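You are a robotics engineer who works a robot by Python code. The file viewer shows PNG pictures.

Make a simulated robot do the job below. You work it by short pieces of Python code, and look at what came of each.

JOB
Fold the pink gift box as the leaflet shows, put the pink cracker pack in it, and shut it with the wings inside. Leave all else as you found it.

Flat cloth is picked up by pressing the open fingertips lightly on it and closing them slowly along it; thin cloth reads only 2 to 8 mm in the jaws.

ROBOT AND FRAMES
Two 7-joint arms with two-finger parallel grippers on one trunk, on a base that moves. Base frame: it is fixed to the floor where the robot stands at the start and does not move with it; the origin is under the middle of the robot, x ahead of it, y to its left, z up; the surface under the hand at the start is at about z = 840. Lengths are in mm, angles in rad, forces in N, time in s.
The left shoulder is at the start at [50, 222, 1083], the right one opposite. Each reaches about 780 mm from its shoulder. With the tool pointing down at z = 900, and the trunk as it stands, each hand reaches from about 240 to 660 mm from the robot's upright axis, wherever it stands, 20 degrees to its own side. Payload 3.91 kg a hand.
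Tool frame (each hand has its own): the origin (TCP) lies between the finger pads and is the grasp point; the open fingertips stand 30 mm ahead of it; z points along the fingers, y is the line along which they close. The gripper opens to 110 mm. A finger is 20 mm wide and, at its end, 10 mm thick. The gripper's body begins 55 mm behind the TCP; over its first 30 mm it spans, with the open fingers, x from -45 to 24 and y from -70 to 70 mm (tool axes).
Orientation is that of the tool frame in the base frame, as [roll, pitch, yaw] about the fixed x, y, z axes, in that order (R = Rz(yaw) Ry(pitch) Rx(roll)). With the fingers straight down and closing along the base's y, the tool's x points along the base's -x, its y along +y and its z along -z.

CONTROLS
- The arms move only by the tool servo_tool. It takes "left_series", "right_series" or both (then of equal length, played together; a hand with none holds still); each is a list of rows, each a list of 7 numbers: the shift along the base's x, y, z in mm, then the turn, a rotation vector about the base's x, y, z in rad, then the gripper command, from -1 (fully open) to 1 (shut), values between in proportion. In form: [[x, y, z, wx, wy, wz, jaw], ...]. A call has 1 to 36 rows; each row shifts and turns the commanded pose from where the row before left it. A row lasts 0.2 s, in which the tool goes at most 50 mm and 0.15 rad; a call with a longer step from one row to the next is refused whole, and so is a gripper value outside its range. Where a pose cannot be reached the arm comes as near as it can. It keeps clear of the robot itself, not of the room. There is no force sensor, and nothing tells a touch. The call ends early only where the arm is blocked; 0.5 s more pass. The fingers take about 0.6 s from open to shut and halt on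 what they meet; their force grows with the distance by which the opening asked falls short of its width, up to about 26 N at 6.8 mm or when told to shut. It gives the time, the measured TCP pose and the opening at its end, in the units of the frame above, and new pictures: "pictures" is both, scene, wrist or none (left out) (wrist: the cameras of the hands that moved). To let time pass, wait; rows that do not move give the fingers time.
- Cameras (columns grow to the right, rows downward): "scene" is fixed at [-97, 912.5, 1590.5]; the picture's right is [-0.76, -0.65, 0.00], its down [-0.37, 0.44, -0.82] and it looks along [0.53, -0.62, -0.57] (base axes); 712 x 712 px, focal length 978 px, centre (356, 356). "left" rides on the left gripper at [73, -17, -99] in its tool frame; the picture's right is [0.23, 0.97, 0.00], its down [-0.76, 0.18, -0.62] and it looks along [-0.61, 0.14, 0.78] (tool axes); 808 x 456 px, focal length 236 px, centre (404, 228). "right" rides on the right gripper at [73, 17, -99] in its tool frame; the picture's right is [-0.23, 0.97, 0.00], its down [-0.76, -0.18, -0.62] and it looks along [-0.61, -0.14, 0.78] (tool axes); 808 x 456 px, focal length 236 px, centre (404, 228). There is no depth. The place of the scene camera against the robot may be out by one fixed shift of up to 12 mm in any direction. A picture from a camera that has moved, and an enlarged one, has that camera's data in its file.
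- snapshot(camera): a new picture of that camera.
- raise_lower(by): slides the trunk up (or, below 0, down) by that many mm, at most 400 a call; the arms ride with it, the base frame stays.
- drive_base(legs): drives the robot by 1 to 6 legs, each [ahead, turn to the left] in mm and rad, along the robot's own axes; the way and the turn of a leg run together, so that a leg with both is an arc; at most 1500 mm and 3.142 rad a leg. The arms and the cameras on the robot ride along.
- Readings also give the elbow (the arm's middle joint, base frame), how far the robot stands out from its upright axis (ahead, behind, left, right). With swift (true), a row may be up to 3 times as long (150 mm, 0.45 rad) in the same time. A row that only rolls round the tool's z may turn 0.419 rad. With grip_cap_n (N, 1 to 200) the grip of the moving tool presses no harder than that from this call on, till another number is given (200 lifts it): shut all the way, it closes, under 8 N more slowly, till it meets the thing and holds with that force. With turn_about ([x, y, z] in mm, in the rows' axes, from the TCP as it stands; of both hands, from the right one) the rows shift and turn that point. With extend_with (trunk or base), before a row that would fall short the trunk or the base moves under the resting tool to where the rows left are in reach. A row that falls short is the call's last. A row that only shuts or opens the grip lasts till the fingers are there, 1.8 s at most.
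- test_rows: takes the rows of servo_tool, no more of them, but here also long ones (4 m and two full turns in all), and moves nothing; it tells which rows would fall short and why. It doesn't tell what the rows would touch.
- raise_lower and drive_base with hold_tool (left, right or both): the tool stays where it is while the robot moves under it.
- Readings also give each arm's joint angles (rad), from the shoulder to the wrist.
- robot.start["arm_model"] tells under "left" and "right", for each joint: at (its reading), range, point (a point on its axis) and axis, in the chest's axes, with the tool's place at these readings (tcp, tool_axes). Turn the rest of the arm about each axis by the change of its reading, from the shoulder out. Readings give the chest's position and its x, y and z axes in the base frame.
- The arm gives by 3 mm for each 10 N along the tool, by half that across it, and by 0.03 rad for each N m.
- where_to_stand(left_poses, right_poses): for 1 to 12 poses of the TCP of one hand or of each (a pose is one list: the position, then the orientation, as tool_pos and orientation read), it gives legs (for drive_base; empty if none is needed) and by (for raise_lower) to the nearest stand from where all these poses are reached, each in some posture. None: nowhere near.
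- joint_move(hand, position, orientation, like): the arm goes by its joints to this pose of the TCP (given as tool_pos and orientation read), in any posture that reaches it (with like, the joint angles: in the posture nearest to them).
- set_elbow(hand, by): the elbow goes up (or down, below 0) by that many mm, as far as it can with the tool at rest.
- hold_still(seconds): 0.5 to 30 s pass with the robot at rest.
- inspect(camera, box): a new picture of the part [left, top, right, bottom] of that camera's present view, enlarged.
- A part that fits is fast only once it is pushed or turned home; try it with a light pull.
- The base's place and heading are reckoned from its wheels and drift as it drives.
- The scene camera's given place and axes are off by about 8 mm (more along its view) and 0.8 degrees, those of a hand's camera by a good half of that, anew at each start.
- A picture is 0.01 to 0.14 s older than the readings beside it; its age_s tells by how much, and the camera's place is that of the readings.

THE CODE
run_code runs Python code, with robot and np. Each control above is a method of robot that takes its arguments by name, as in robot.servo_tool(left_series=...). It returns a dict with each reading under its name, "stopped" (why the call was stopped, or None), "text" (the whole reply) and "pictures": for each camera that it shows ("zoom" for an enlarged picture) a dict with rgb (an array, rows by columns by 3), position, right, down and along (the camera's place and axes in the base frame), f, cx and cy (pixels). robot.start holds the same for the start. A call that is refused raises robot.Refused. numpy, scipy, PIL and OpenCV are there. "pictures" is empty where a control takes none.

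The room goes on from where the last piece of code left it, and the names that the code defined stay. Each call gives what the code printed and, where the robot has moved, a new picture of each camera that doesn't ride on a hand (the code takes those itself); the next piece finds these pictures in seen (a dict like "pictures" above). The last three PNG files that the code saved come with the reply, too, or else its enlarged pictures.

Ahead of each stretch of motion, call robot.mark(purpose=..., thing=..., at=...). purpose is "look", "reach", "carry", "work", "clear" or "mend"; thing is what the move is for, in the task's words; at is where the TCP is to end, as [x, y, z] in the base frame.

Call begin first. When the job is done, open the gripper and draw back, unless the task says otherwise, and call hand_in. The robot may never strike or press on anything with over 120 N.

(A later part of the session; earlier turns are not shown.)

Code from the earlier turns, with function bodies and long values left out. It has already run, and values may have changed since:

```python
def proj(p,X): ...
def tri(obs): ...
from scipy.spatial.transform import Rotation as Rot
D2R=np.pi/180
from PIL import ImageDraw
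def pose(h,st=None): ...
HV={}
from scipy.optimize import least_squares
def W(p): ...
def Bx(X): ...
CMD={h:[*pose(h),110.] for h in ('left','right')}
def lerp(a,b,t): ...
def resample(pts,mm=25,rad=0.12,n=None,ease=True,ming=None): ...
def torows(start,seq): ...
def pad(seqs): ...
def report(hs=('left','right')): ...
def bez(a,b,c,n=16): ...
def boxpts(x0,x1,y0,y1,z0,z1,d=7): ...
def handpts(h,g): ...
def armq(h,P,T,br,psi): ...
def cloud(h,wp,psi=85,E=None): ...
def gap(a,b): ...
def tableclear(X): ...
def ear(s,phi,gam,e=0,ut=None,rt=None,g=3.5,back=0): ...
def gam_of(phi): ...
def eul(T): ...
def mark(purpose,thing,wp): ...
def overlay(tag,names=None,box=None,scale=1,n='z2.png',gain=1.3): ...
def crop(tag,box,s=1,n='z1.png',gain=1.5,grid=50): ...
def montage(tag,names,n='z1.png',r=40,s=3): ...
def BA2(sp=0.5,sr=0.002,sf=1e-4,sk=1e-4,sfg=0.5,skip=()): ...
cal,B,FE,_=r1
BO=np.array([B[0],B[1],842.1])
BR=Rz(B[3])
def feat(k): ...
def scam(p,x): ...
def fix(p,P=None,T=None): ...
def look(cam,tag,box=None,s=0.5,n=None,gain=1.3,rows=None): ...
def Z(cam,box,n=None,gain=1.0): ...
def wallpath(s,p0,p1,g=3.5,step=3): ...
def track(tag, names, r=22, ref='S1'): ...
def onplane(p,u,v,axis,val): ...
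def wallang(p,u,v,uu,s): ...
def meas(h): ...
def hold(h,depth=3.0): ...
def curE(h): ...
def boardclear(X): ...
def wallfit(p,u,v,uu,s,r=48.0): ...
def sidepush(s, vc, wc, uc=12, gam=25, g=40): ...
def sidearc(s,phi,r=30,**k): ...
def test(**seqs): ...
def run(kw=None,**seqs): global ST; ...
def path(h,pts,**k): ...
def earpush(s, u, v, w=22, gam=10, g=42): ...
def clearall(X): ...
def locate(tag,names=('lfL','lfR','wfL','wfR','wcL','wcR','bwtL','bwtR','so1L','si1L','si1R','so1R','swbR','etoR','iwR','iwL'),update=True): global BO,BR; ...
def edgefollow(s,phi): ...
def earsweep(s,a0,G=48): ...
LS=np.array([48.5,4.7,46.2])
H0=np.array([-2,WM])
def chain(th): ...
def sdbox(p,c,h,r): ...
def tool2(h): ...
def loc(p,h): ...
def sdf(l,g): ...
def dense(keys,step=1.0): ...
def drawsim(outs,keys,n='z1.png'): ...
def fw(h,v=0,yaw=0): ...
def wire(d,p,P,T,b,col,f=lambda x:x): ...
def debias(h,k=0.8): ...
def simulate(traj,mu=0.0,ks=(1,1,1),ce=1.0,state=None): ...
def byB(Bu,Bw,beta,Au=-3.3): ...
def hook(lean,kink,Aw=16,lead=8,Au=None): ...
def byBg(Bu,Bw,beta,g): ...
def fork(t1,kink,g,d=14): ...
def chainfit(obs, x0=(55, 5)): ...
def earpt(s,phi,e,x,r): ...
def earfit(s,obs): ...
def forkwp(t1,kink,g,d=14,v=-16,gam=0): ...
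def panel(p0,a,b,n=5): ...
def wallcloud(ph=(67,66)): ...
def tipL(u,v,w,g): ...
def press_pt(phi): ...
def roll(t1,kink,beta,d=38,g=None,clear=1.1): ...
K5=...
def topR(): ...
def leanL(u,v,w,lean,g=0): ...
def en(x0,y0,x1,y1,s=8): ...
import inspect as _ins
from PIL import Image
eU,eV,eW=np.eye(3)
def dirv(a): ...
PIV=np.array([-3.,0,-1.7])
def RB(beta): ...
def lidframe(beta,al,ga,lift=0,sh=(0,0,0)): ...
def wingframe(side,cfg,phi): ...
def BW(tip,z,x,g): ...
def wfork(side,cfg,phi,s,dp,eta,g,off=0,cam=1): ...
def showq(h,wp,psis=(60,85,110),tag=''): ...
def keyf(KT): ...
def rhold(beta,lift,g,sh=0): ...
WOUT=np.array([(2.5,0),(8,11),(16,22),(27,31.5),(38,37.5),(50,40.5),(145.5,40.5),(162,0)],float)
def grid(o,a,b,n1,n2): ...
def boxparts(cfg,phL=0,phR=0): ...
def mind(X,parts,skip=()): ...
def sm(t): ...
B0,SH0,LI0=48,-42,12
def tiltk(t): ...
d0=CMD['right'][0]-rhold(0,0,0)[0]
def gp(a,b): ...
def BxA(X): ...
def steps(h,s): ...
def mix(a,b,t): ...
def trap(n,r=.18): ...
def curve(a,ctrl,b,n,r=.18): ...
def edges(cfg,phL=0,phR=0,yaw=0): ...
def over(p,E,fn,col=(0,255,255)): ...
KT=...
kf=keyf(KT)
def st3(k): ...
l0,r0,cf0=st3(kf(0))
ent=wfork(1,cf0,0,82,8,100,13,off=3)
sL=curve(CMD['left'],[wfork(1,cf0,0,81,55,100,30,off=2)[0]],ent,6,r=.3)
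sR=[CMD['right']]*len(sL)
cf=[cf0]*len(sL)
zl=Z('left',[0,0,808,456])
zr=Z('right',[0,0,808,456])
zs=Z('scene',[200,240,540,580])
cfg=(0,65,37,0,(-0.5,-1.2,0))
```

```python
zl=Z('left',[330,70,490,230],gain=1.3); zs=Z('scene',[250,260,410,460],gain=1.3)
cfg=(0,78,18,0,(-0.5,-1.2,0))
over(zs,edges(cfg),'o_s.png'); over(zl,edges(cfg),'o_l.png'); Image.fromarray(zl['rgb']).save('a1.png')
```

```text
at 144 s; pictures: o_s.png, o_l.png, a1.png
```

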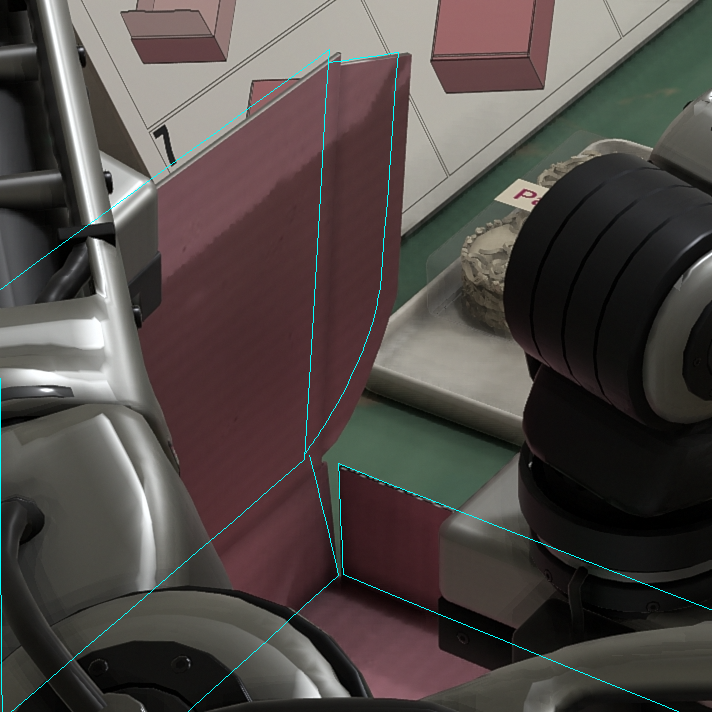

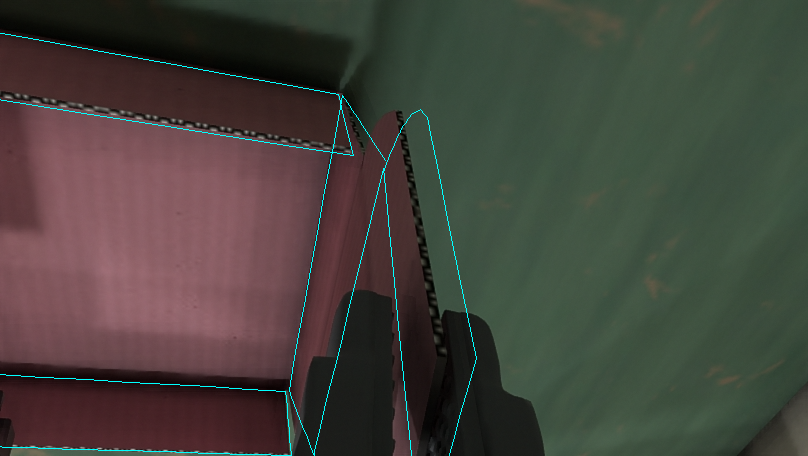

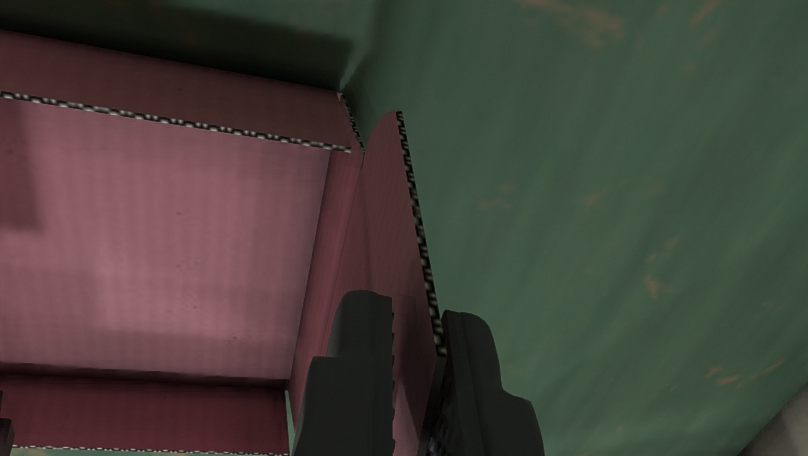

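```python
def ptm(name,x):
    al,ga,du,dv,yw,phL,phR=x[:7]; cfg=(0,al,ga,0,(du,dv,0)); h1,h2,es,n=lidframe(*cfg)
    sd=1 if name[-1]=='L' else -1; o,es,d,m=wingframe(sd,cfg,phL if sd==1 else phR); k=name[:-1]; sh=np.array([du,dv,0])
    X={'h2':h2+sd*83.5*eV,'h1':h1+sd*83.5*eV,'lid':o+167*es,'wc':o+145.5*es+40.5*d,'w50':o+50*es+40.5*d,
       'swt':np.array([170.2,sd*83.7,48])+sh,'ft':np.array([-3,sd*84,48.5])+sh,'fb':np.array([-3,sd*84,-1.7])+sh}[k]
    c=np.array([86,0,0]); return W((X-c)@Rot.from_rotvec([0,0,yw*D2R]).as_matrix().T+c)
def fitbox(obs,x0,sig):
    x0=np.array(x0,float); sig=np.array(sig,float)
    def f(x):
        r=[]
        for p,nm,u_,v_ in obs:
            X=ptm(nm,x); dist=(X-np.array(p['position']))@np.array(p['along'])
            r+=list((np.array(proj(p,X))[:2]-[u_,v_])*dist/p['f'])
        return np.r_[r,(x-x0)/sig]
    o=least_squares(f,x0); print('al,ga,du,dv,yaw,phL,phR',np.round(o.x,1),'res mm',np.round(o.fun[:2*len(obs)],1)); return o.x
xb=fitbox([(zl,'h2L',364,151),(zl,'wcL',441,353),(zl,'h1L',340,93),(zs,'lidR',339,56),(zs,'wcR',411,56),(zs,'h2R',326,462),(zs,'h1R',340,574)],[85,9,-.5,-1.2,0,0,0],[20,20,2,2,1,5,5])
for k in ('L2','R2','S1','L1','R1','L3','L4','R4'):
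    p=HV[k]; 
    try:
        pp=p if k.startswith('S') else fix(p)
        print(k,p['rgb'].shape,np.round(Bx(np.array(pp['position']))),np.round(np.array(proj(pp,W([132,-257,15])))[:2]))
    except Exception as e: print(k,e)
```

```text
al,ga,du,dv,yaw,phL,phR [86.4  8.7 -1.4 -0.2  0.2  1.1  0.5] res mm [-0.   1.2  0.   0.3  0.  -0.7  0.6 -1.1 -0.  -0.  -0.1 -0.  -0.7  1.3]
L2 (1824, 3232, 3) [-155.  267.  428.] [369. 643.]
R2 (1824, 3232, 3) [-20. -66. 375.] [1274.  744.]
S1 (2848, 2848, 3) [-385.  680.  748.] [1674. 1389.]
L1 (1824, 3232, 3) [-155.  267.  302.] [ -2. 782.]
R1 (1824, 3232, 3) [-21. -67. 250.] [1168.  932.]
L3 (1824, 3232, 3) [-198.  259.   66.] [1413.  797.]
L4 (1824, 3232, 3) [-181.  245.  -23.] [1557.  830.]
R4 (1824, 3232, 3) [193. -30. 150.] [3571.  280.]
at 144 s; pictures: none, as the robot has not moved
```

```python
def cropv(k,c,half,out=800,gain=1.2):
    p=HV[k]; pp=dict(p if k.startswith('S') else fix(p))
    x0,y0=int(c[0]-half),int(c[1]-half); sc=out/(2*half)
    im=Image.fromarray(p['rgb']).crop((x0,y0,x0+2*half,y0+2*half)).resize((out,out),Image.LANCZOS)
    pp['rgb']=np.clip(np.array(im)*gain,0,255).astype(np.uint8); pp['f']=pp['f']*sc; pp['cx']=(pp['cx']-x0+.5)*sc-.5; pp['cy']=(pp['cy']-y0+.5)*sc-.5
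    return pp
cR=cropv('R2',(1274,744),230); cS=cropv('S1',(1674,1389),260); cR1=cropv('R1',(1168,932),280)
for p,fn in ((cR,'a1.png'),(cS,'a2.png'),(cR1,'a3.png')): Image.fromarray(p['rgb']).save(fn)
```

```text
at 144 s; pictures: a1.png, a2.png, a3.png
```

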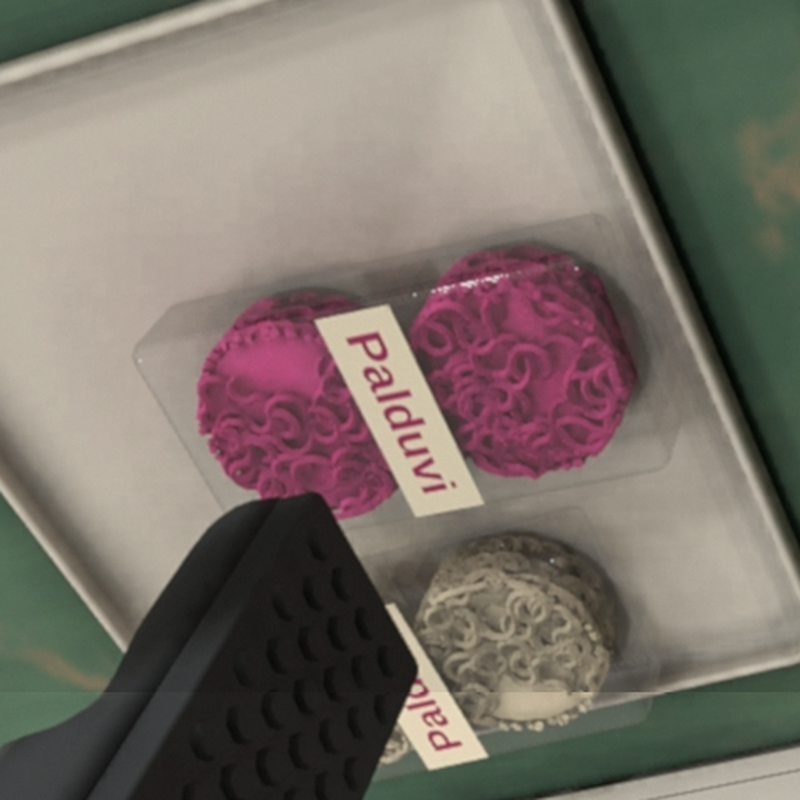

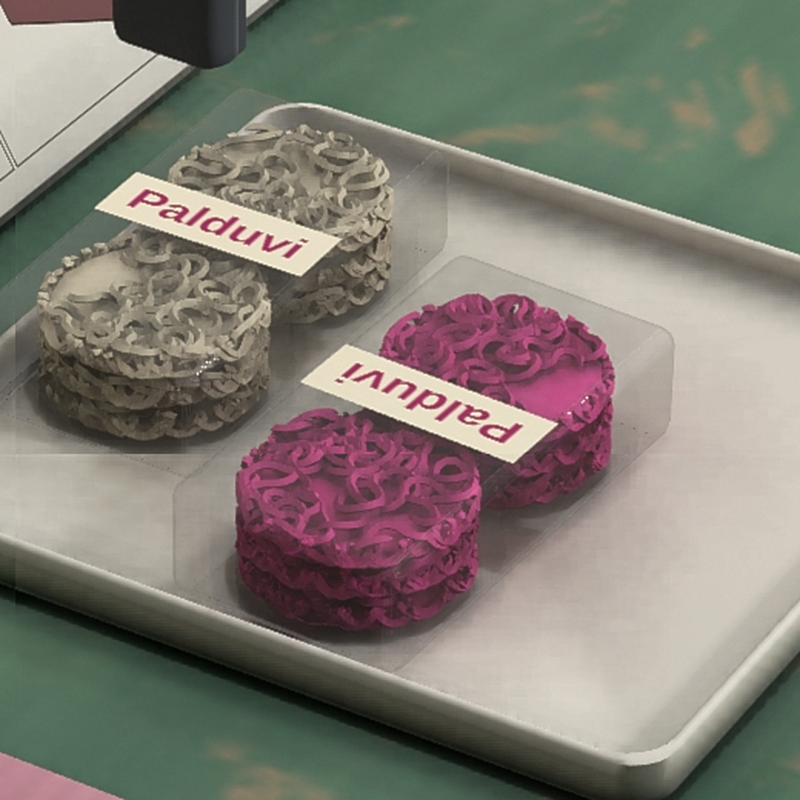

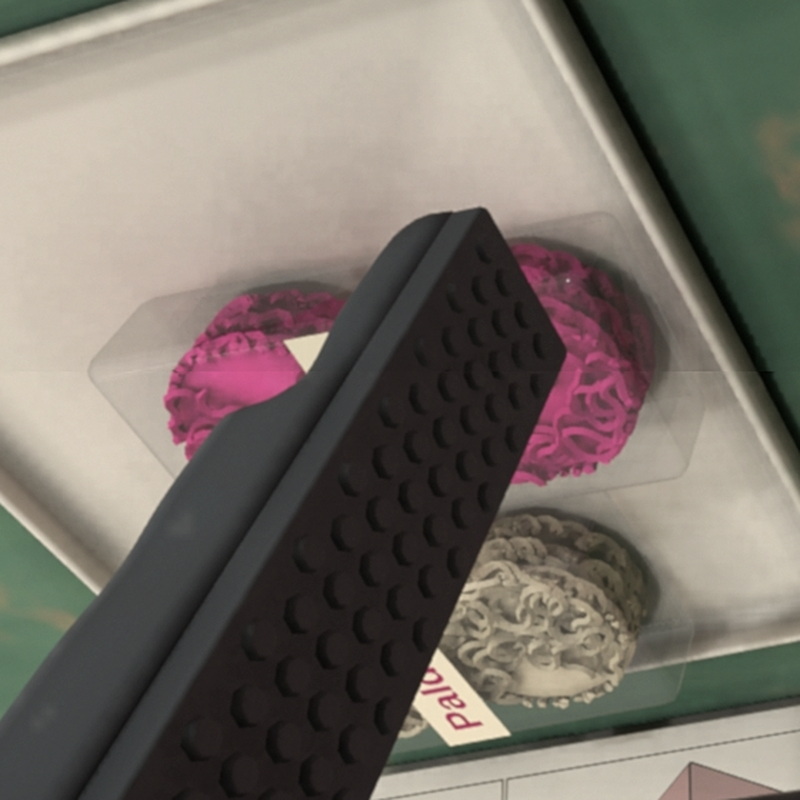

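```python
def T2(*o):
    r=tri(list(o)); X=r[0] if isinstance(r,tuple) else r
    return np.round(Bx(X),1), (np.round(r[1],1) if isinstance(r,tuple) else None)
for nm,a,b in [('lab near -v',(315,320),(558,424)),('lab near +v',(386,304),(511,463)),('lab far -v',(415,517),(346,345)),('lab far +v',(483,504),(301,382)),
 ('wrap near -v',(134,358),(674,332)),('wrap far +v',(672,466),(174,485)),('beige far -v',(430,770),(137,172)),('beige far +v',(489,757),(95,208)),('beige near +v',(396,604),(299,276))]:
    print(nm,*T2((cR,*a),(cS,*b)))
print(onplane(cS,463,255,2,33), onplane(cS,447,152,2,33),onplane(cS,673,422,2,1.5), onplane(cS,174,585,2,1.5), onplane(cR,604,212,2,1.5), onplane(cR,180,301,2,1.5))
```

```text
lab near -v [ 103.9 -268.2   14. ] [4. 4.]
lab near +v [ 104.5 -249.4   14.6] [3.7 3.7]
lab far -v [ 158.5 -269.8   14.8] [5. 5.]
lab far +v [ 158.2 -250.2   16.5] [5.2 5.2]
wrap near -v [ 103.5 -319.7    8.5] [4.3 4.3]
wrap far +v [ 157.5 -197.5   21. ] [5.2 5.2]
beige far -v [ 232.9 -301.1   19.5] [6.5 6.5]
beige far +v [ 232.  -282.1   20.4] [6.5 6.5]
beige near +v [ 180.7 -286.2   16.5] [5.5 5.5]
[ 136.1 -289.7   33. ] [ 160.  -324.2   33. ] [  87.6 -299.7    1.5] [ 146.6 -189.1    1.5] [ 104.6 -194.     1.5] [  99.2 -303.3    1.5]
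at 144 s; pictures: none, as the robot has not moved
```

```python
for k in ('S1','S'): print({a:np.round(HV[k][a],4) for a in ('position','along','f','cx','cy')})
print({a:np.round(zs[a],4) for a in ('position','along')})
for a in ('position','right','down','along'): cS[a]=zs[a]
for nm,a,b in [('lab near -v',(315,320),(558,424)),('lab near +v',(386,304),(511,463)),('lab far -v',(415,517),(346,345)),('lab far +v',(483,504),(301,382)),
 ('wrap near -v',(134,358),(674,332)),('wrap far +v',(672,466),(174,485)),('beige far -v',(430,770),(137,172)),('beige far +v',(489,757),(95,208)),('beige near +v',(396,604),(299,276))]:
    print(nm,*T2((cR,*a),(cS,*b)))
for hh in (26,30):
  print(hh,onplane(cS,463,255,2,hh),onplane(cS,674,332,2,hh),onplane(cS,174,485,2,hh), onplane(cS,447,152,2,hh))
print(onplane(cS,673,422,2,1.5), onplane(cS,174,585,2,1.5), onplane(cR,604,212,2,1.5), onplane(cR,180,301,2,1.5))
```

```text
{'position': array([ -97. ,  912.5, 1590.5]), 'along': array([ 0.5321, -0.6224, -0.574 ]), 'f': 3912.4, 'cx': 1424.0, 'cy': 1424.0}
{'position': array([ -97. ,  912.5, 1590.5]), 'along': array([ 0.5321, -0.6224, -0.574 ]), 'f': 3912.4, 'cx': 1424.0, 'cy': 1424.0}
{'position': array([-111.7538,  912.07  , 1595.6593]), 'along': array([ 0.5462, -0.6167, -0.5668])}
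lab near -v [ 101.5 -257.4   31.3] [0.1 0.1]
lab near +v [ 102.6 -240.    30.9] [0.3 0.3]
lab far -v [ 155.8 -260.4   30.4] [0. 0.]
lab far +v [ 156.3 -242.3   30.9] [0.1 0.1]
wrap near -v [  99.5 -303.9   29.6] [0.7 0.7]
wrap far +v [ 157.1 -192.7   32.7] [0.1 0.1]
beige far -v [ 231.9 -294.6   31.6] [0.1 0.1]
beige far +v [ 231.6 -276.5   31.7] [0.1 0.1]
beige near +v [ 177.9 -276.6   31.9] [0. 0.]
26 [ 156.1 -311.4   26. ] [ 101.3 -309.1   26. ] [ 162.2 -200.8   26. ] [ 181.2 -347.4   26. ]
30 [ 153. -306.   30.] [  98.6 -303.7   30. ] [ 159.1 -196.    30. ] [ 178.  -341.7   30. ]
[ 101.  -310.4    1.5] [ 161.1 -199.     1.5] [ 104.6 -194.     1.5] [  99.2 -303.3    1.5]
at 144 s; pictures: none, as the robot has not moved
```

```python
cfgH=(0,84,13,0,(-1.4,-.3,0))
holdL=wfork(1,cfgH,0,121,23,10,0.3)
print('left now tip',np.round(Bx(pose('left')[0]+30*pose('left')[1][:,2]),1),'->',np.round(Bx(holdL[0]+30*holdL[1][:,2]),1))
PY=-2.7*D2R
def packpose(u,v,wtip,g,yaw=PY): return BW([u,v,wtip],-eW,[np.sin(yaw),-np.cos(yaw),0],g)
PC=np.array([129.2,-250.])
hovP=packpose(*PC,46,67)
sL=[mix(CMD['left'],holdL,t) for t in (.3,.7,1,1)]
for w_,g_ in zip(sL,(8,5,2,.3)): w_[2]=g_
c=CMD['right']
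sR=[c]*4+[[c[0],c[1],g_] for g_ in (8,13)]
mv=curve([c[0],c[1],13],[W([0,0,125]),W([105,-235,150])],hovP,14,r=.25)
for w_,g_ in zip(mv,(20,30,42,54,62,67,67,67,67,67,67,67,67,67)): w_[2]=g_
sR+=mv; sL+=[sL[-1]]*(len(sR)-len(sL))
bp_=boxparts(cfgH); XL=cloud('left',holdL,psi=65)
for i in range(5,len(sR)): 
    XR=cloud('right',sR[i]); print(i,np.round(Bx(sR[i][0])),mind(XR,bp_,skip=('wL',)),gp(XL,XR))
plc=packpose(80,-2,6,57,0)
for dz in (0,50):
    w_=packpose(80,-2,6+dz,66,0); XR=cloud('right',w_); print('place',mind(XR,bp_),gp(XL,XR))
print(steps('left',sL),steps('right',sR)); test(left=sL,right=sR)
```

```text
left now tip [162.6 102.2 168.1] -> [161.  103.1 168. ]
5 [-2. -0. 37.] {'base': 7, 'sides': 72, 'front': 2, 'back': 127, 'lid': 107, 'wR': 120} 85
6 [-1. -1. 45.] {'base': 15, 'sides': 72, 'front': 6, 'back': 130, 'lid': 105, 'wR': 119} 85
7 [ 1. -4. 57.] {'base': 27, 'sides': 69, 'front': 10, 'back': 133, 'lid': 102, 'wR': 114} 86
8 [  6. -14.  72.] {'base': 42, 'sides': 59, 'front': 11, 'back': 135, 'lid': 95, 'wR': 104} 90
9 [ 15. -34.  89.] {'base': 59, 'sides': 41, 'front': 13, 'back': 124, 'lid': 84, 'wR': 87} 101
10 [ 26. -59. 102.] {'base': 72, 'sides': 28, 'front': 23, 'back': 111, 'lid': 71, 'wR': 72} 114
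11 [ 40. -88. 111.] {'base': 81, 'sides': 33, 'front': 33, 'back': 98, 'lid': 57, 'wR': 58} 132
12 [  55. -119.  117.] {'base': 91, 'sides': 46, 'front': 46, 'back': 90, 'lid': 44, 'wR': 43} 156
13 [  71. -151.  120.] {'base': 105, 'sides': 70, 'front': 73, 'back': 94, 'lid': 54, 'wR': 29} 183
14 [  86. -181.  118.] {'base': 123, 'sides': 95, 'front': 102, 'back': 108, 'lid': 66, 'wR': 39} 211
15 [ 101. -208.  112.] {'base': 139, 'sides': 118, 'front': 129, 'back': 125, 'lid': 85, 'wR': 49} 236
16 [ 113. -230.  103.] {'base': 152, 'sides': 136, 'front': 152, 'back': 141, 'lid': 105, 'wR': 65} 257
17 [ 122. -242.   92.] {'base': 159, 'sides': 147, 'front': 165, 'back': 151, 'lid': 117, 'wR': 77} 270
18 [ 127. -248.   83.] {'base': 161, 'sides': 152, 'front': 171, 'back': 156, 'lid': 123, 'wR': 82} 276
19 [ 129. -250.   76.] {'base': 160, 'sides': 154, 'front': 173, 'back': 158, 'lid': 124, 'wR': 84} 278
place {'base': 6, 'sides': 71, 'front': 29, 'back': 46, 'lid': 26, 'wL': 62, 'wR': 60} 39
place {'base': 56, 'sides': 72, 'front': 35, 'back': 53, 'lid': 20, 'wL': 57, 'wR': 57} 38
(0.4, 0.035) (35.4, 0.004)
every row is in reach
at 144 s; pictures: scene
```

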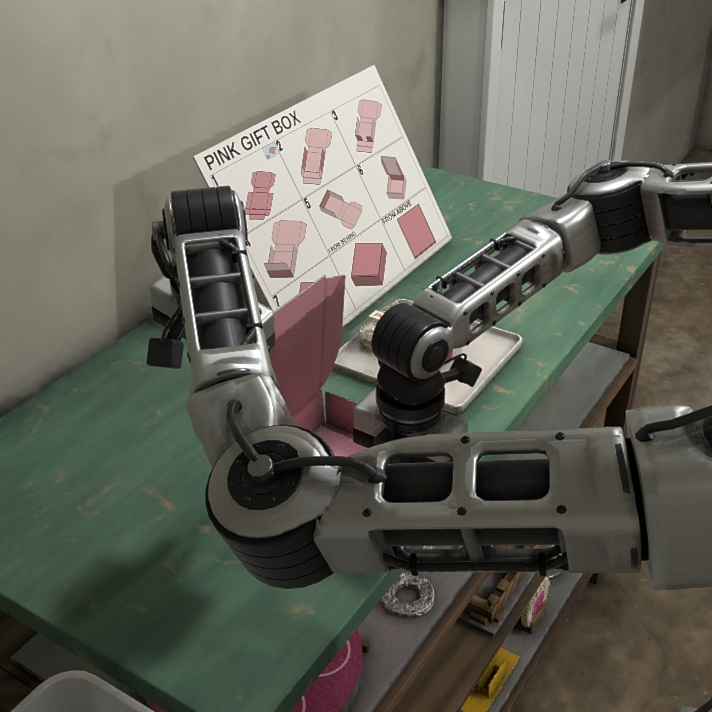

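```python
sL=[mix(CMD['left'],holdL,t) for t in (.3,.7,1,1)]
for w_,g_ in zip(sL,(8,5,2,.3)): w_[2]=g_
sR=[c]*4+[[c[0],c[1],g_] for g_ in (8,13)]
mv=curve([c[0],c[1],13],[W([-6,0,100]),W([0,-60,150]),W([120,-245,140])],hovP,15,r=.25)
for w_,g_ in zip(mv,(20,30,42,54,62)+(67,)*10): w_[2]=g_
sR+=mv; sL+=[sL[-1]]*(len(sR)-len(sL))
print([min(mind(cloud('right',w_),bp_).values()) for w_ in mv],steps('right',sR))
mark('reach','pink cracker pack',hovP)
run(left=sL,right=sR)
zl=Z('left',[150,30,510,290],gain=1.2); zr=Z('right',[254,60,554,300],gain=1.1)
over(zl,edges(cfgH),'o_l.png')
def packedges(c,yaw,w0,L=112,Wd=57,H=30):
    a=np.array([np.cos(yaw),np.sin(yaw),0]); b=np.array([-np.sin(yaw),np.cos(yaw),0]); o=np.array([c[0],c[1],0])
    cs=[o+sa*Wd/2*a+sb*L/2*b for sa,sb in ((1,1),(1,-1),(-1,-1),(-1,1),(1,1))]
    return [np.array([W(x+w*eW) for x in cs]) for w in (w0,w0+H)]
over(zr,packedges(PC,PY,1.5),'o_r.png')
```

```text
[5, 10, 16, 23, 29, 36, 42, 51, 37, 39, 49, 65, 77, 83, 84] (37.0, 0.004)
['t: 149.0'] stopped: None chest [-42.5, 211.4, 1211.5] [0.995, 0.0998, 0.0]
left tcp [158.  107.6 197.2] tip [161.6 102.3 167.9] err [ 0.7 -0.7 -0.1] [-0.004  0.003  0.003] open 1.3 q [ 1.35  0.47 -1.13  1.23  1.32 -1.61 -0.86]
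right tcp [ 129.4 -249.9   75.2] tip [ 129.5 -250.    45.2] err [ 0.2  0.1 -0.8] [-0.001 -0.003 -0.003] open 66.3 q [ 1.36  0.54 -1.56  1.14  1.44 -1.41 -0.94]
at 149 s; pictures: scene, v_right.png, o_l.png, o_r.png
```

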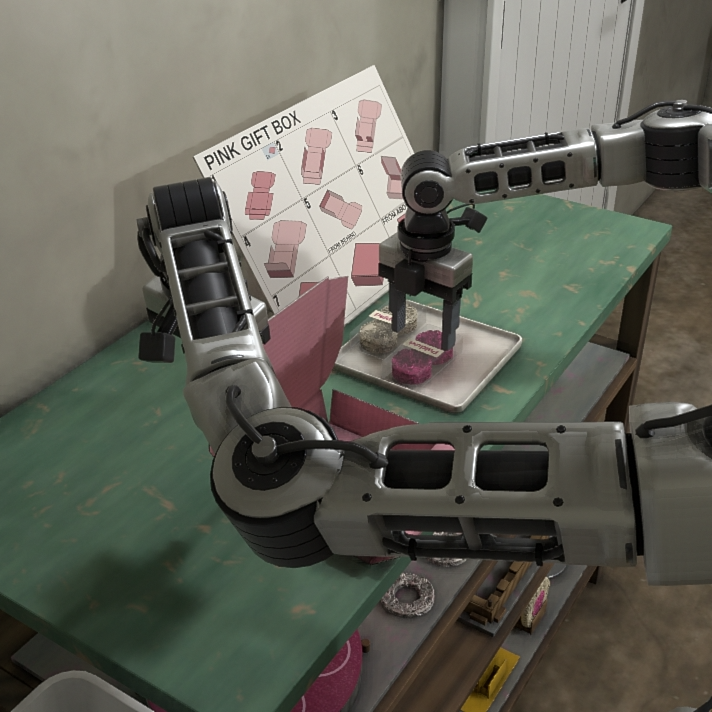

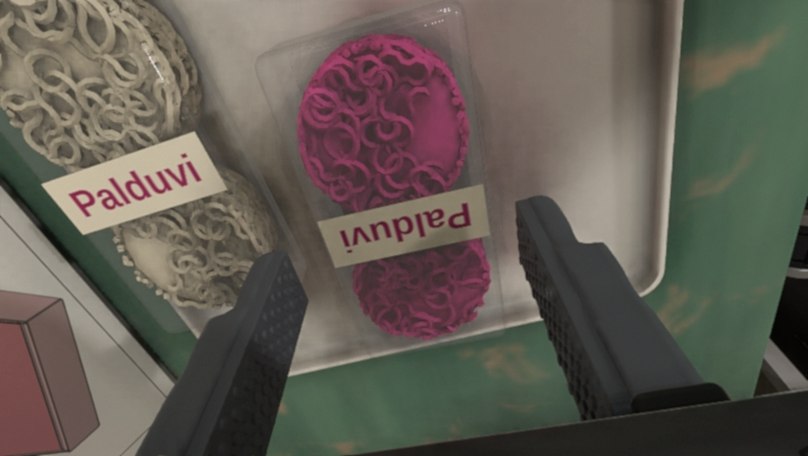

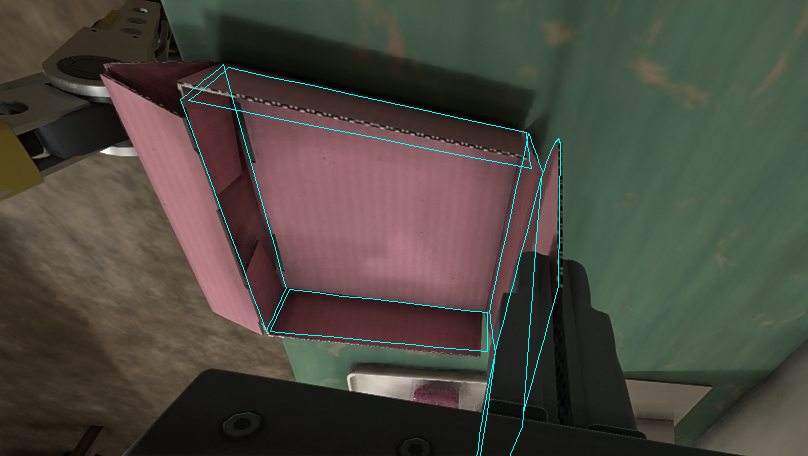

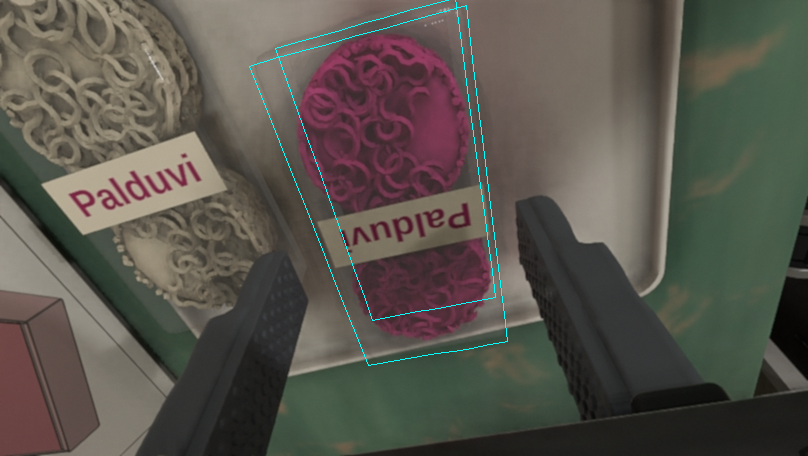

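```python
z1=Z('left',[180,50,330,250],gain=1.6); Image.fromarray(z1['rgb']).save('a1.png')
z2=Z('left',[180,55,290,145],gain=1.8); Image.fromarray(z2['rgb']).save('a2.png')
z3=Z('right',[300,200,808,456],gain=1.5); Image.fromarray(z3['rgb']).save('a3.png')
```

```text
at 149 s; pictures: a2.png, v_right.png, a3.png
```

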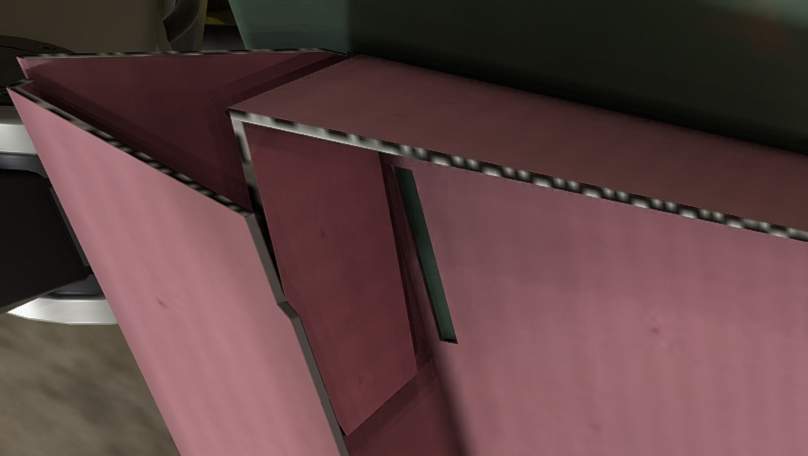

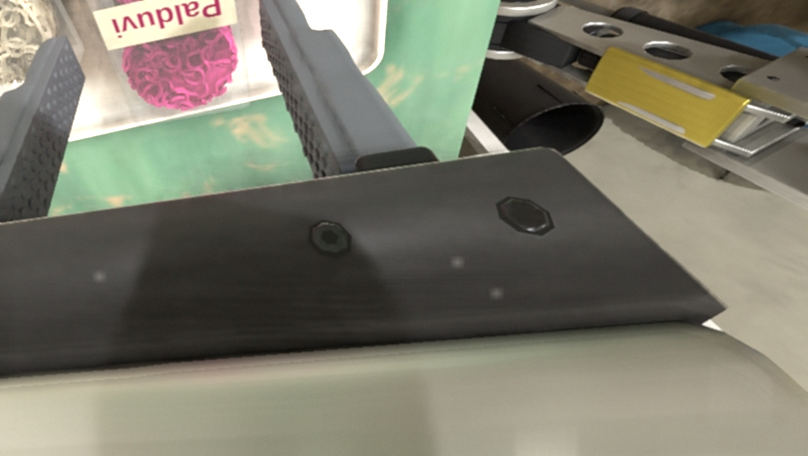

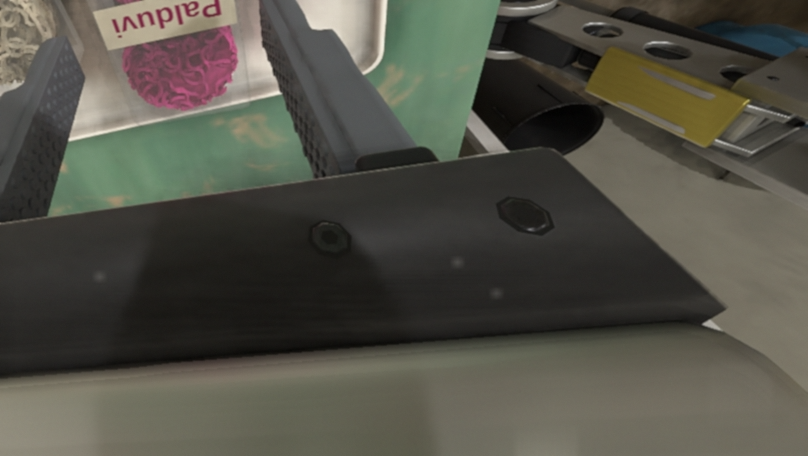

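```python
import linecache
import re
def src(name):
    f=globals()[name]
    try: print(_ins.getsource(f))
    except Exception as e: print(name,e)
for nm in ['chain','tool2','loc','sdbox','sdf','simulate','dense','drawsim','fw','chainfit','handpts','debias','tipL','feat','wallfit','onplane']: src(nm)
print(LS,H0)
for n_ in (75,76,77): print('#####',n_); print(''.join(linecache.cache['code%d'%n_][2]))
```

```text
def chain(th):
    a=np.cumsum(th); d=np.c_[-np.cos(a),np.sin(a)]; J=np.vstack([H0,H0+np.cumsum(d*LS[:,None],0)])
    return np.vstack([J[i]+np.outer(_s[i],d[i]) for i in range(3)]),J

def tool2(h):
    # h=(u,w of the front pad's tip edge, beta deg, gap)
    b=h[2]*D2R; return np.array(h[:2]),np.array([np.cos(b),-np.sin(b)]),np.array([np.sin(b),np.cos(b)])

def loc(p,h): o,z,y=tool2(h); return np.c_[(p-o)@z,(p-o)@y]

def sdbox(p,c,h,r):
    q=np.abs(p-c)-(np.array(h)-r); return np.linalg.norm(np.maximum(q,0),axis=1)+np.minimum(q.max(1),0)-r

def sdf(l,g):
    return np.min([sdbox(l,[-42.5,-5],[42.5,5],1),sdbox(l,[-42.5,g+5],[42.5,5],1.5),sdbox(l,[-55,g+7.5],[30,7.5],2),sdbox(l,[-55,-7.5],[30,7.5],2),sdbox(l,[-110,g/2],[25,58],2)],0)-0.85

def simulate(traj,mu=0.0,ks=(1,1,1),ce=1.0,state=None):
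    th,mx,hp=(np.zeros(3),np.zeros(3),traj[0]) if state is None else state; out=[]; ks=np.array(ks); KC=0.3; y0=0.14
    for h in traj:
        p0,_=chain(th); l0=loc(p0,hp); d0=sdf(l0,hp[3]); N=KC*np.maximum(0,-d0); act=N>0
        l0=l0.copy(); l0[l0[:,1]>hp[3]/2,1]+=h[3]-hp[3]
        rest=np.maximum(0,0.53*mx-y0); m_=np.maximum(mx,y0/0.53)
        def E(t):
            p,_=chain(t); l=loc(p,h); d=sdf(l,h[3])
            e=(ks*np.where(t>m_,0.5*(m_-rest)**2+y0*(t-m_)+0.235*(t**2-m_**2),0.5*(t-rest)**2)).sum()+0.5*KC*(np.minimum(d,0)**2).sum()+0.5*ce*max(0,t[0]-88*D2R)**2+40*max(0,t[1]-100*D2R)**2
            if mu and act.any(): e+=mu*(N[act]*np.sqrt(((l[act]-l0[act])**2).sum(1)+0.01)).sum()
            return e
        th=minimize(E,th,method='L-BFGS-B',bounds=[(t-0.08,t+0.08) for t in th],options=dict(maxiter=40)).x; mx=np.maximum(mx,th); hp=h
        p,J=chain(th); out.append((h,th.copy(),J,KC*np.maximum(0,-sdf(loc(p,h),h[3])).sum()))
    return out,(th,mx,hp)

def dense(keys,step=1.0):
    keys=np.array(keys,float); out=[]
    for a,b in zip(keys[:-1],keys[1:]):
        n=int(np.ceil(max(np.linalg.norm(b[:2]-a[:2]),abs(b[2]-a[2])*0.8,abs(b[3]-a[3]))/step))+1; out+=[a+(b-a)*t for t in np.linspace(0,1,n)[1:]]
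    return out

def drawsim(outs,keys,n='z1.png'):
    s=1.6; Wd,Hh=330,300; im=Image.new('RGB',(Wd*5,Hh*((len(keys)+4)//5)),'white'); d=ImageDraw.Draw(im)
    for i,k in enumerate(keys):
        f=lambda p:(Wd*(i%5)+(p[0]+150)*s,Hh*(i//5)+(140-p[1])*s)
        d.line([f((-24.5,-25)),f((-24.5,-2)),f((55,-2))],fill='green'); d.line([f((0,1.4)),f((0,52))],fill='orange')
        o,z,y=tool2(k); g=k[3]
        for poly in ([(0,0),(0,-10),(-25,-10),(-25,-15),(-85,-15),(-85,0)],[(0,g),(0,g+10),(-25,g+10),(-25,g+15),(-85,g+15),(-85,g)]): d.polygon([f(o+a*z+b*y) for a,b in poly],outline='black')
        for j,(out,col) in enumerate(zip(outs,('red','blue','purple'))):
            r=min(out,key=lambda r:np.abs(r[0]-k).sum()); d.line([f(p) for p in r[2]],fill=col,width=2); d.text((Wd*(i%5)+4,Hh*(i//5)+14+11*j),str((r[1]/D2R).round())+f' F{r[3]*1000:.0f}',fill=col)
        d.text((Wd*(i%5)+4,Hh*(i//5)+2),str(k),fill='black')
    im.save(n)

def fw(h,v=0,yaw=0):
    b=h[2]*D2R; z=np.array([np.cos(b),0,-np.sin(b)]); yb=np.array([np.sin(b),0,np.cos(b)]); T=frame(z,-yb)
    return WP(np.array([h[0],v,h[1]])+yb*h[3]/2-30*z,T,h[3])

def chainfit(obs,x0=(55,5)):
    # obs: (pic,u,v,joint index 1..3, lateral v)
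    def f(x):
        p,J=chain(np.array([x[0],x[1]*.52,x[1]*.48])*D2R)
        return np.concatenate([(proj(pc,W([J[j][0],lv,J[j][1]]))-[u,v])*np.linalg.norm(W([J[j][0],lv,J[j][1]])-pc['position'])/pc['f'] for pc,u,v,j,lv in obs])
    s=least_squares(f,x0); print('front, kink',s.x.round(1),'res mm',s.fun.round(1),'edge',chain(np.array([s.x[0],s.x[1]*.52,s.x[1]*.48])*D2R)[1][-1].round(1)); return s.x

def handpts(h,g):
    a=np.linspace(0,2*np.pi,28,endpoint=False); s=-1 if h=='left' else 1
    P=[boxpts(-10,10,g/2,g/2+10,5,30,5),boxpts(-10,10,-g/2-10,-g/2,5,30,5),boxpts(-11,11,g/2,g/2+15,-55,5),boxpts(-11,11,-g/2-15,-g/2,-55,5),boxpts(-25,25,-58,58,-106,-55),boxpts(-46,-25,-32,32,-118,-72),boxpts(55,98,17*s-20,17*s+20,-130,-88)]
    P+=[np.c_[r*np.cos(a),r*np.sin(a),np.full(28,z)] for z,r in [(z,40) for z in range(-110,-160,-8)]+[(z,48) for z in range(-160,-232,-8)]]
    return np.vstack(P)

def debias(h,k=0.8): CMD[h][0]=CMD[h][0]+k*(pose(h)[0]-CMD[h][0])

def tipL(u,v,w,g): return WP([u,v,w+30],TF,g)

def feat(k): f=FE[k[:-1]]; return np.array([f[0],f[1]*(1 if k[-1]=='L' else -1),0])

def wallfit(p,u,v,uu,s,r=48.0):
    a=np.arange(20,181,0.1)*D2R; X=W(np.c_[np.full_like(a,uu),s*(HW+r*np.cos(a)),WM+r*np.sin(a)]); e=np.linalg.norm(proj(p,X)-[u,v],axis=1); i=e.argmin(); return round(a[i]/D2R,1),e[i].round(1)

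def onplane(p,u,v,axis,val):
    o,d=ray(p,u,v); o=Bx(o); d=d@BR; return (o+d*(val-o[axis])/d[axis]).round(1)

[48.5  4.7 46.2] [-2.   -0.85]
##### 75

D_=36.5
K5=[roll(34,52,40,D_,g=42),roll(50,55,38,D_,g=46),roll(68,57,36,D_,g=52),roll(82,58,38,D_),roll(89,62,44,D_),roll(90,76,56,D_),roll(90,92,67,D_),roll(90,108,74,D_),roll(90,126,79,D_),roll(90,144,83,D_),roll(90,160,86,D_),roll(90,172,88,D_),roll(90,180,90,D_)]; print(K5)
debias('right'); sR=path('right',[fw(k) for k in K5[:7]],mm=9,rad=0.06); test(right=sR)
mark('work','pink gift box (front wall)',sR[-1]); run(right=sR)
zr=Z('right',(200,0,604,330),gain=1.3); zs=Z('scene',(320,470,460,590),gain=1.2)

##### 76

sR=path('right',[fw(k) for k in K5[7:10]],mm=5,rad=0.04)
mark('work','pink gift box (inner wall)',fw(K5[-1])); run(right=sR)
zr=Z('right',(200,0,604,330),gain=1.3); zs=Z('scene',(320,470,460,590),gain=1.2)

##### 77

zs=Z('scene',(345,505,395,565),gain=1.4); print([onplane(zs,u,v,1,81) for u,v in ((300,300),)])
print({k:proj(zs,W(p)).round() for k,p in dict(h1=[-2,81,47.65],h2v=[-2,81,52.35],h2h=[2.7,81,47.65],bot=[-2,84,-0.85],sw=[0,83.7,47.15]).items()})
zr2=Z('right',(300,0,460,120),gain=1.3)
at 149 s; pictures: none, as the robot has not moved
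```

```python
print(FE); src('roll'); print(K5)
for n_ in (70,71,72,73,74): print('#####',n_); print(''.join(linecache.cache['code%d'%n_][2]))
z1=Z('left',[205,65,285,145],gain=2.0); Image.fromarray(z1['rgb']).save('a1.png')
z2=Z('left',[225,130,305,230],gain=2.0); Image.fromarray(z2['rgb']).save('a2.png')
z0=Z('left',[180,50,330,250],gain=1.6)
```

```text
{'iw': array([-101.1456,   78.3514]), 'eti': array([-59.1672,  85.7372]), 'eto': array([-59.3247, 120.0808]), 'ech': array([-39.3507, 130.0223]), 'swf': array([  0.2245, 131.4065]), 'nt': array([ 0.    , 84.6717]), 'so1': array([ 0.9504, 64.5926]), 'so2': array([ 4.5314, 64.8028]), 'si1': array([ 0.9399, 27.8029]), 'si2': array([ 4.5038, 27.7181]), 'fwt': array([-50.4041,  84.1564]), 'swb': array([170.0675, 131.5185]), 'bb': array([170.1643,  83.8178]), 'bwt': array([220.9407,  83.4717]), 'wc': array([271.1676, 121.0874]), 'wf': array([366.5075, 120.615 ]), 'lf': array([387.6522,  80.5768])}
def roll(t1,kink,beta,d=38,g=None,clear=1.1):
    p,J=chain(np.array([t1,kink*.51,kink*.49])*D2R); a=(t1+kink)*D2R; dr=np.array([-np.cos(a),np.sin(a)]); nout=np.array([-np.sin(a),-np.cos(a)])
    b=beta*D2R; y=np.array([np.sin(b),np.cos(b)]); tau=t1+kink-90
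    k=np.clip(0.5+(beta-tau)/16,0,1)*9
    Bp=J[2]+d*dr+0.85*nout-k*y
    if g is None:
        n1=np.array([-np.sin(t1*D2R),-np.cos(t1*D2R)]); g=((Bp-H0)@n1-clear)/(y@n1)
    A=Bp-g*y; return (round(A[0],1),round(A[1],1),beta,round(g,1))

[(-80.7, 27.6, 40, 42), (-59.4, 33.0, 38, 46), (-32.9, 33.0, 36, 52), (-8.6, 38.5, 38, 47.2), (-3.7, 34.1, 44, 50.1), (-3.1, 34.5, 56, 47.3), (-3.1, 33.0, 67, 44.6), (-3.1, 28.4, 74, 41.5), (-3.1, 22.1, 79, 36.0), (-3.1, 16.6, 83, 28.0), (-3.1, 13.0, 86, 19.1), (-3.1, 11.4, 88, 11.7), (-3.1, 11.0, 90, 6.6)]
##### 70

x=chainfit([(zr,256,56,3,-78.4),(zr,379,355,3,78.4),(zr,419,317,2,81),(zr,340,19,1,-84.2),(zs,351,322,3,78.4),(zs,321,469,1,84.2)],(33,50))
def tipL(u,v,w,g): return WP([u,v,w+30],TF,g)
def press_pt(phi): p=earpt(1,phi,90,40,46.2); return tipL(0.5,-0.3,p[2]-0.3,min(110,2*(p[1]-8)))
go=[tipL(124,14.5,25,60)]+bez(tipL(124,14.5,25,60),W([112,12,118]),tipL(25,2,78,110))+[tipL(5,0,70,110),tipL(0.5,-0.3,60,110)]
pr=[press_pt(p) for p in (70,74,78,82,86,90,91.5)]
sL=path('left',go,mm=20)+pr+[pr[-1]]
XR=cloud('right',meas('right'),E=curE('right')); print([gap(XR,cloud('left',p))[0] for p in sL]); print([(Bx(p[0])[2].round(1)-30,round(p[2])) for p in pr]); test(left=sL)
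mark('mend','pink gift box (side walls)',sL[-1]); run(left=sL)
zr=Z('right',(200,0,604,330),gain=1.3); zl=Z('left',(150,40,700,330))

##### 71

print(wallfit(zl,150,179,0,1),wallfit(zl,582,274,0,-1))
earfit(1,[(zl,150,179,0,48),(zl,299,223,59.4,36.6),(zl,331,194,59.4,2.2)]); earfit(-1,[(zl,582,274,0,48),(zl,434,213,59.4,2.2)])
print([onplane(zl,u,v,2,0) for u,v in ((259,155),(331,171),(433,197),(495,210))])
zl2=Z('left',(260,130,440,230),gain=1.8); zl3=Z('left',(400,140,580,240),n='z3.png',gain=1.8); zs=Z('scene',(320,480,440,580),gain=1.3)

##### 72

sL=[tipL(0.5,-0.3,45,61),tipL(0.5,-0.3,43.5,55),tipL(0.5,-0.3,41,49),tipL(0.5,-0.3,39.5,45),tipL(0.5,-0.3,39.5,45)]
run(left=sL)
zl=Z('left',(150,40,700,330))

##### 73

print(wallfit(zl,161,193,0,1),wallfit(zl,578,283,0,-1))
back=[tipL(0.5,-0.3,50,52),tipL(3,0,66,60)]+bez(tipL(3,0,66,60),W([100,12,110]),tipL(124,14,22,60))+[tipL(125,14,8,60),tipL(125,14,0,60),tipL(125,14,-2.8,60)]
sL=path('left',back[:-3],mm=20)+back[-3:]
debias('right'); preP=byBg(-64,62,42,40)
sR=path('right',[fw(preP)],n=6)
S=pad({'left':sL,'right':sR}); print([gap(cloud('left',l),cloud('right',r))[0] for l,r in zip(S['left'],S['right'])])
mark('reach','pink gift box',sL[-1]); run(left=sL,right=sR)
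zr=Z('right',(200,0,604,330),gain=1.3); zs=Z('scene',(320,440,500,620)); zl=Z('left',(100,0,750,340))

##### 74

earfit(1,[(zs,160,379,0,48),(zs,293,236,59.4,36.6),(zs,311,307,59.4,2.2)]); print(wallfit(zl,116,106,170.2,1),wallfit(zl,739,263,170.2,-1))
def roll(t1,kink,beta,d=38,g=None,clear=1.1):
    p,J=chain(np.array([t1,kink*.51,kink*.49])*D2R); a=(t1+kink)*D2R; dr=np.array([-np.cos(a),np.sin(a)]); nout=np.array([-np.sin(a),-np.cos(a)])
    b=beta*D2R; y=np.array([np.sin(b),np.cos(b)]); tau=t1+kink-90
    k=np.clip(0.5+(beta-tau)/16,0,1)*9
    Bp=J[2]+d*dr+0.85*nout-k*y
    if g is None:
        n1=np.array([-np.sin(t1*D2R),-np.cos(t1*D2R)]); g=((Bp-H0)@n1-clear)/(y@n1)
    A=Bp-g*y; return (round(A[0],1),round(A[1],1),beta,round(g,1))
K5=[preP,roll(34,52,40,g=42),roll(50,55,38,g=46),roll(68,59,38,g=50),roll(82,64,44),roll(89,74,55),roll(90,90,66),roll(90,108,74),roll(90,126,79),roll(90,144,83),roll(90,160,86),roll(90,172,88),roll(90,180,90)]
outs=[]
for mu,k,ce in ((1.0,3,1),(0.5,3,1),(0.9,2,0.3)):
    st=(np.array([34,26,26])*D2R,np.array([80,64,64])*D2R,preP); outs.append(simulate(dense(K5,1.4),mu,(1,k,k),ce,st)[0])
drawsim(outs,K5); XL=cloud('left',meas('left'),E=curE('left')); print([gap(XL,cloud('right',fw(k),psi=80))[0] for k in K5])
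at 149 s; pictures: a1.png, a2.png, v_left.png
```

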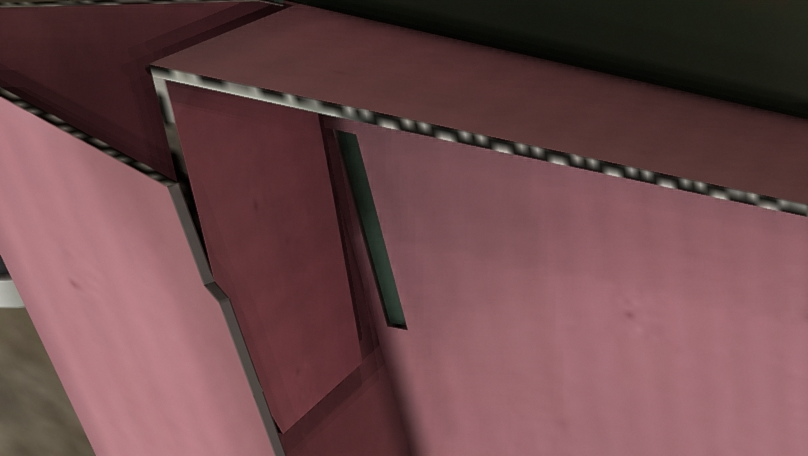

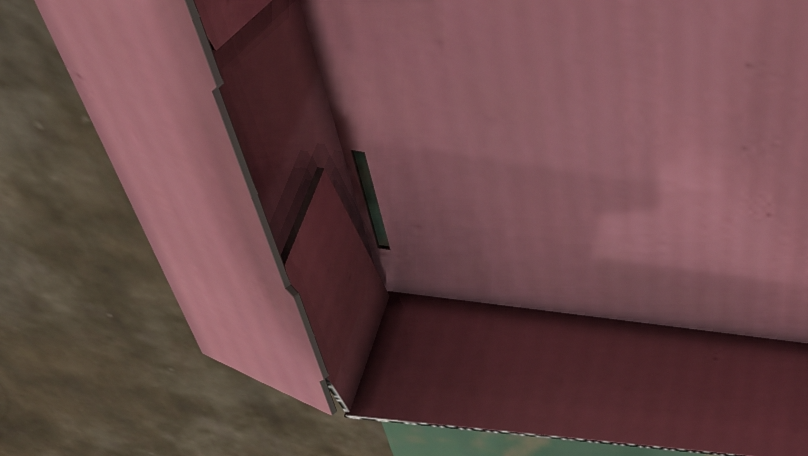

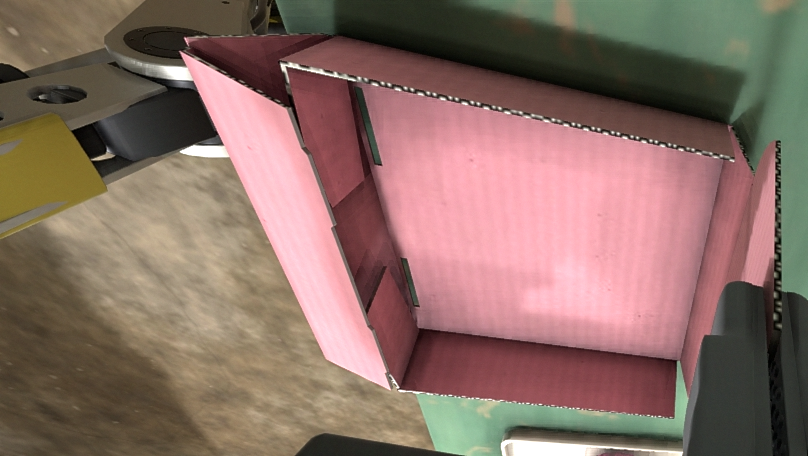

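```python
zA=z1; zB=z2; zC=z0
print('slot L far corners',onplane(zA,357,134,2,0),onplane(zA,407,329,2,0),'slot R',onplane(zB,364,152,2,0),onplane(zB,390,248,2,0))
print('corner R',onplane(zB,388,292,2,0),'back R',onplane(zC,681,360,2,0),'back L bottom',onplane(zC,730,124,2,-1.7),'front L bottom',onplane(zC,330,38,2,-1.7))
print('side L',wallfit(zC,734,159,169,1),wallfit(zC,283,64,-1.4,1),'side R',wallfit(zC,675,417,169,-1),wallfit(zC,398,389,-1.4,-1))
print('A L',onplane(zC,187,38,1,84),'B L',onplane(zC,181,53,1,78.4),'B R',onplane(zC,326,358,1,-78.4),'edge L',onplane(zC,287,106,1,78.4),'edge R',onplane(zC,388,389,1,-78.4))
for nm,(p,u_,v_,lv) in dict(shoulder=(zA,206,284,64),tip=(zA,219,299,63.5),shoulder2=(zA,216,282,64),tip2=(zA,229,297,63.5),corner=(zA,167,184,78.4),corner2=(zA,177,182,78.4)).items(): print(nm,onplane(p,u_,v_,1,lv))
z3=Z('left',[205,85,245,125],gain=2.0); Image.fromarray(z3['rgb']).save('a1.png'); print(np.round(Bx(z3['position'])))
z4=Z('left',[180,55,220,90],gain=2.0); Image.fromarray(z4['rgb']).save('a2.png')
```

```text
slot L far corners [-0.2 65.5  0. ] [-0.7 28.8  0. ] slot R [ -1.  -26.9   0. ] [ -1.1 -62.9   0. ]
corner R [ -5.3 -82.3   0. ] back R [166.9 -83.3   0. ] back L bottom [166.8  83.7  -1.7] front L bottom [-8.6 83.  -1.7]
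side L (84.0, 9.7) (81.6, 6.7) side R (21.9, 0.0) (86.3, 5.4)
A L [-44.1  84.   28.9] B L [-48.   78.4  29.8] B R [-43.2 -78.4  37.5] edge L [-3.  78.4 54.8] edge R [ -4.6 -78.4  56.6]
shoulder [-2. 64. 57.]
tip [ 0.7 63.5 59.7]
shoulder2 [-1.1 64.  55.9]
tip2 [ 1.6 63.5 58.7]
corner [-2.6 78.4 56.2]
corner2 [-1.8 78.4 55.1]
[127. 193. 279.]
at 149 s; pictures: a1.png, v_left.png, a2.png
```

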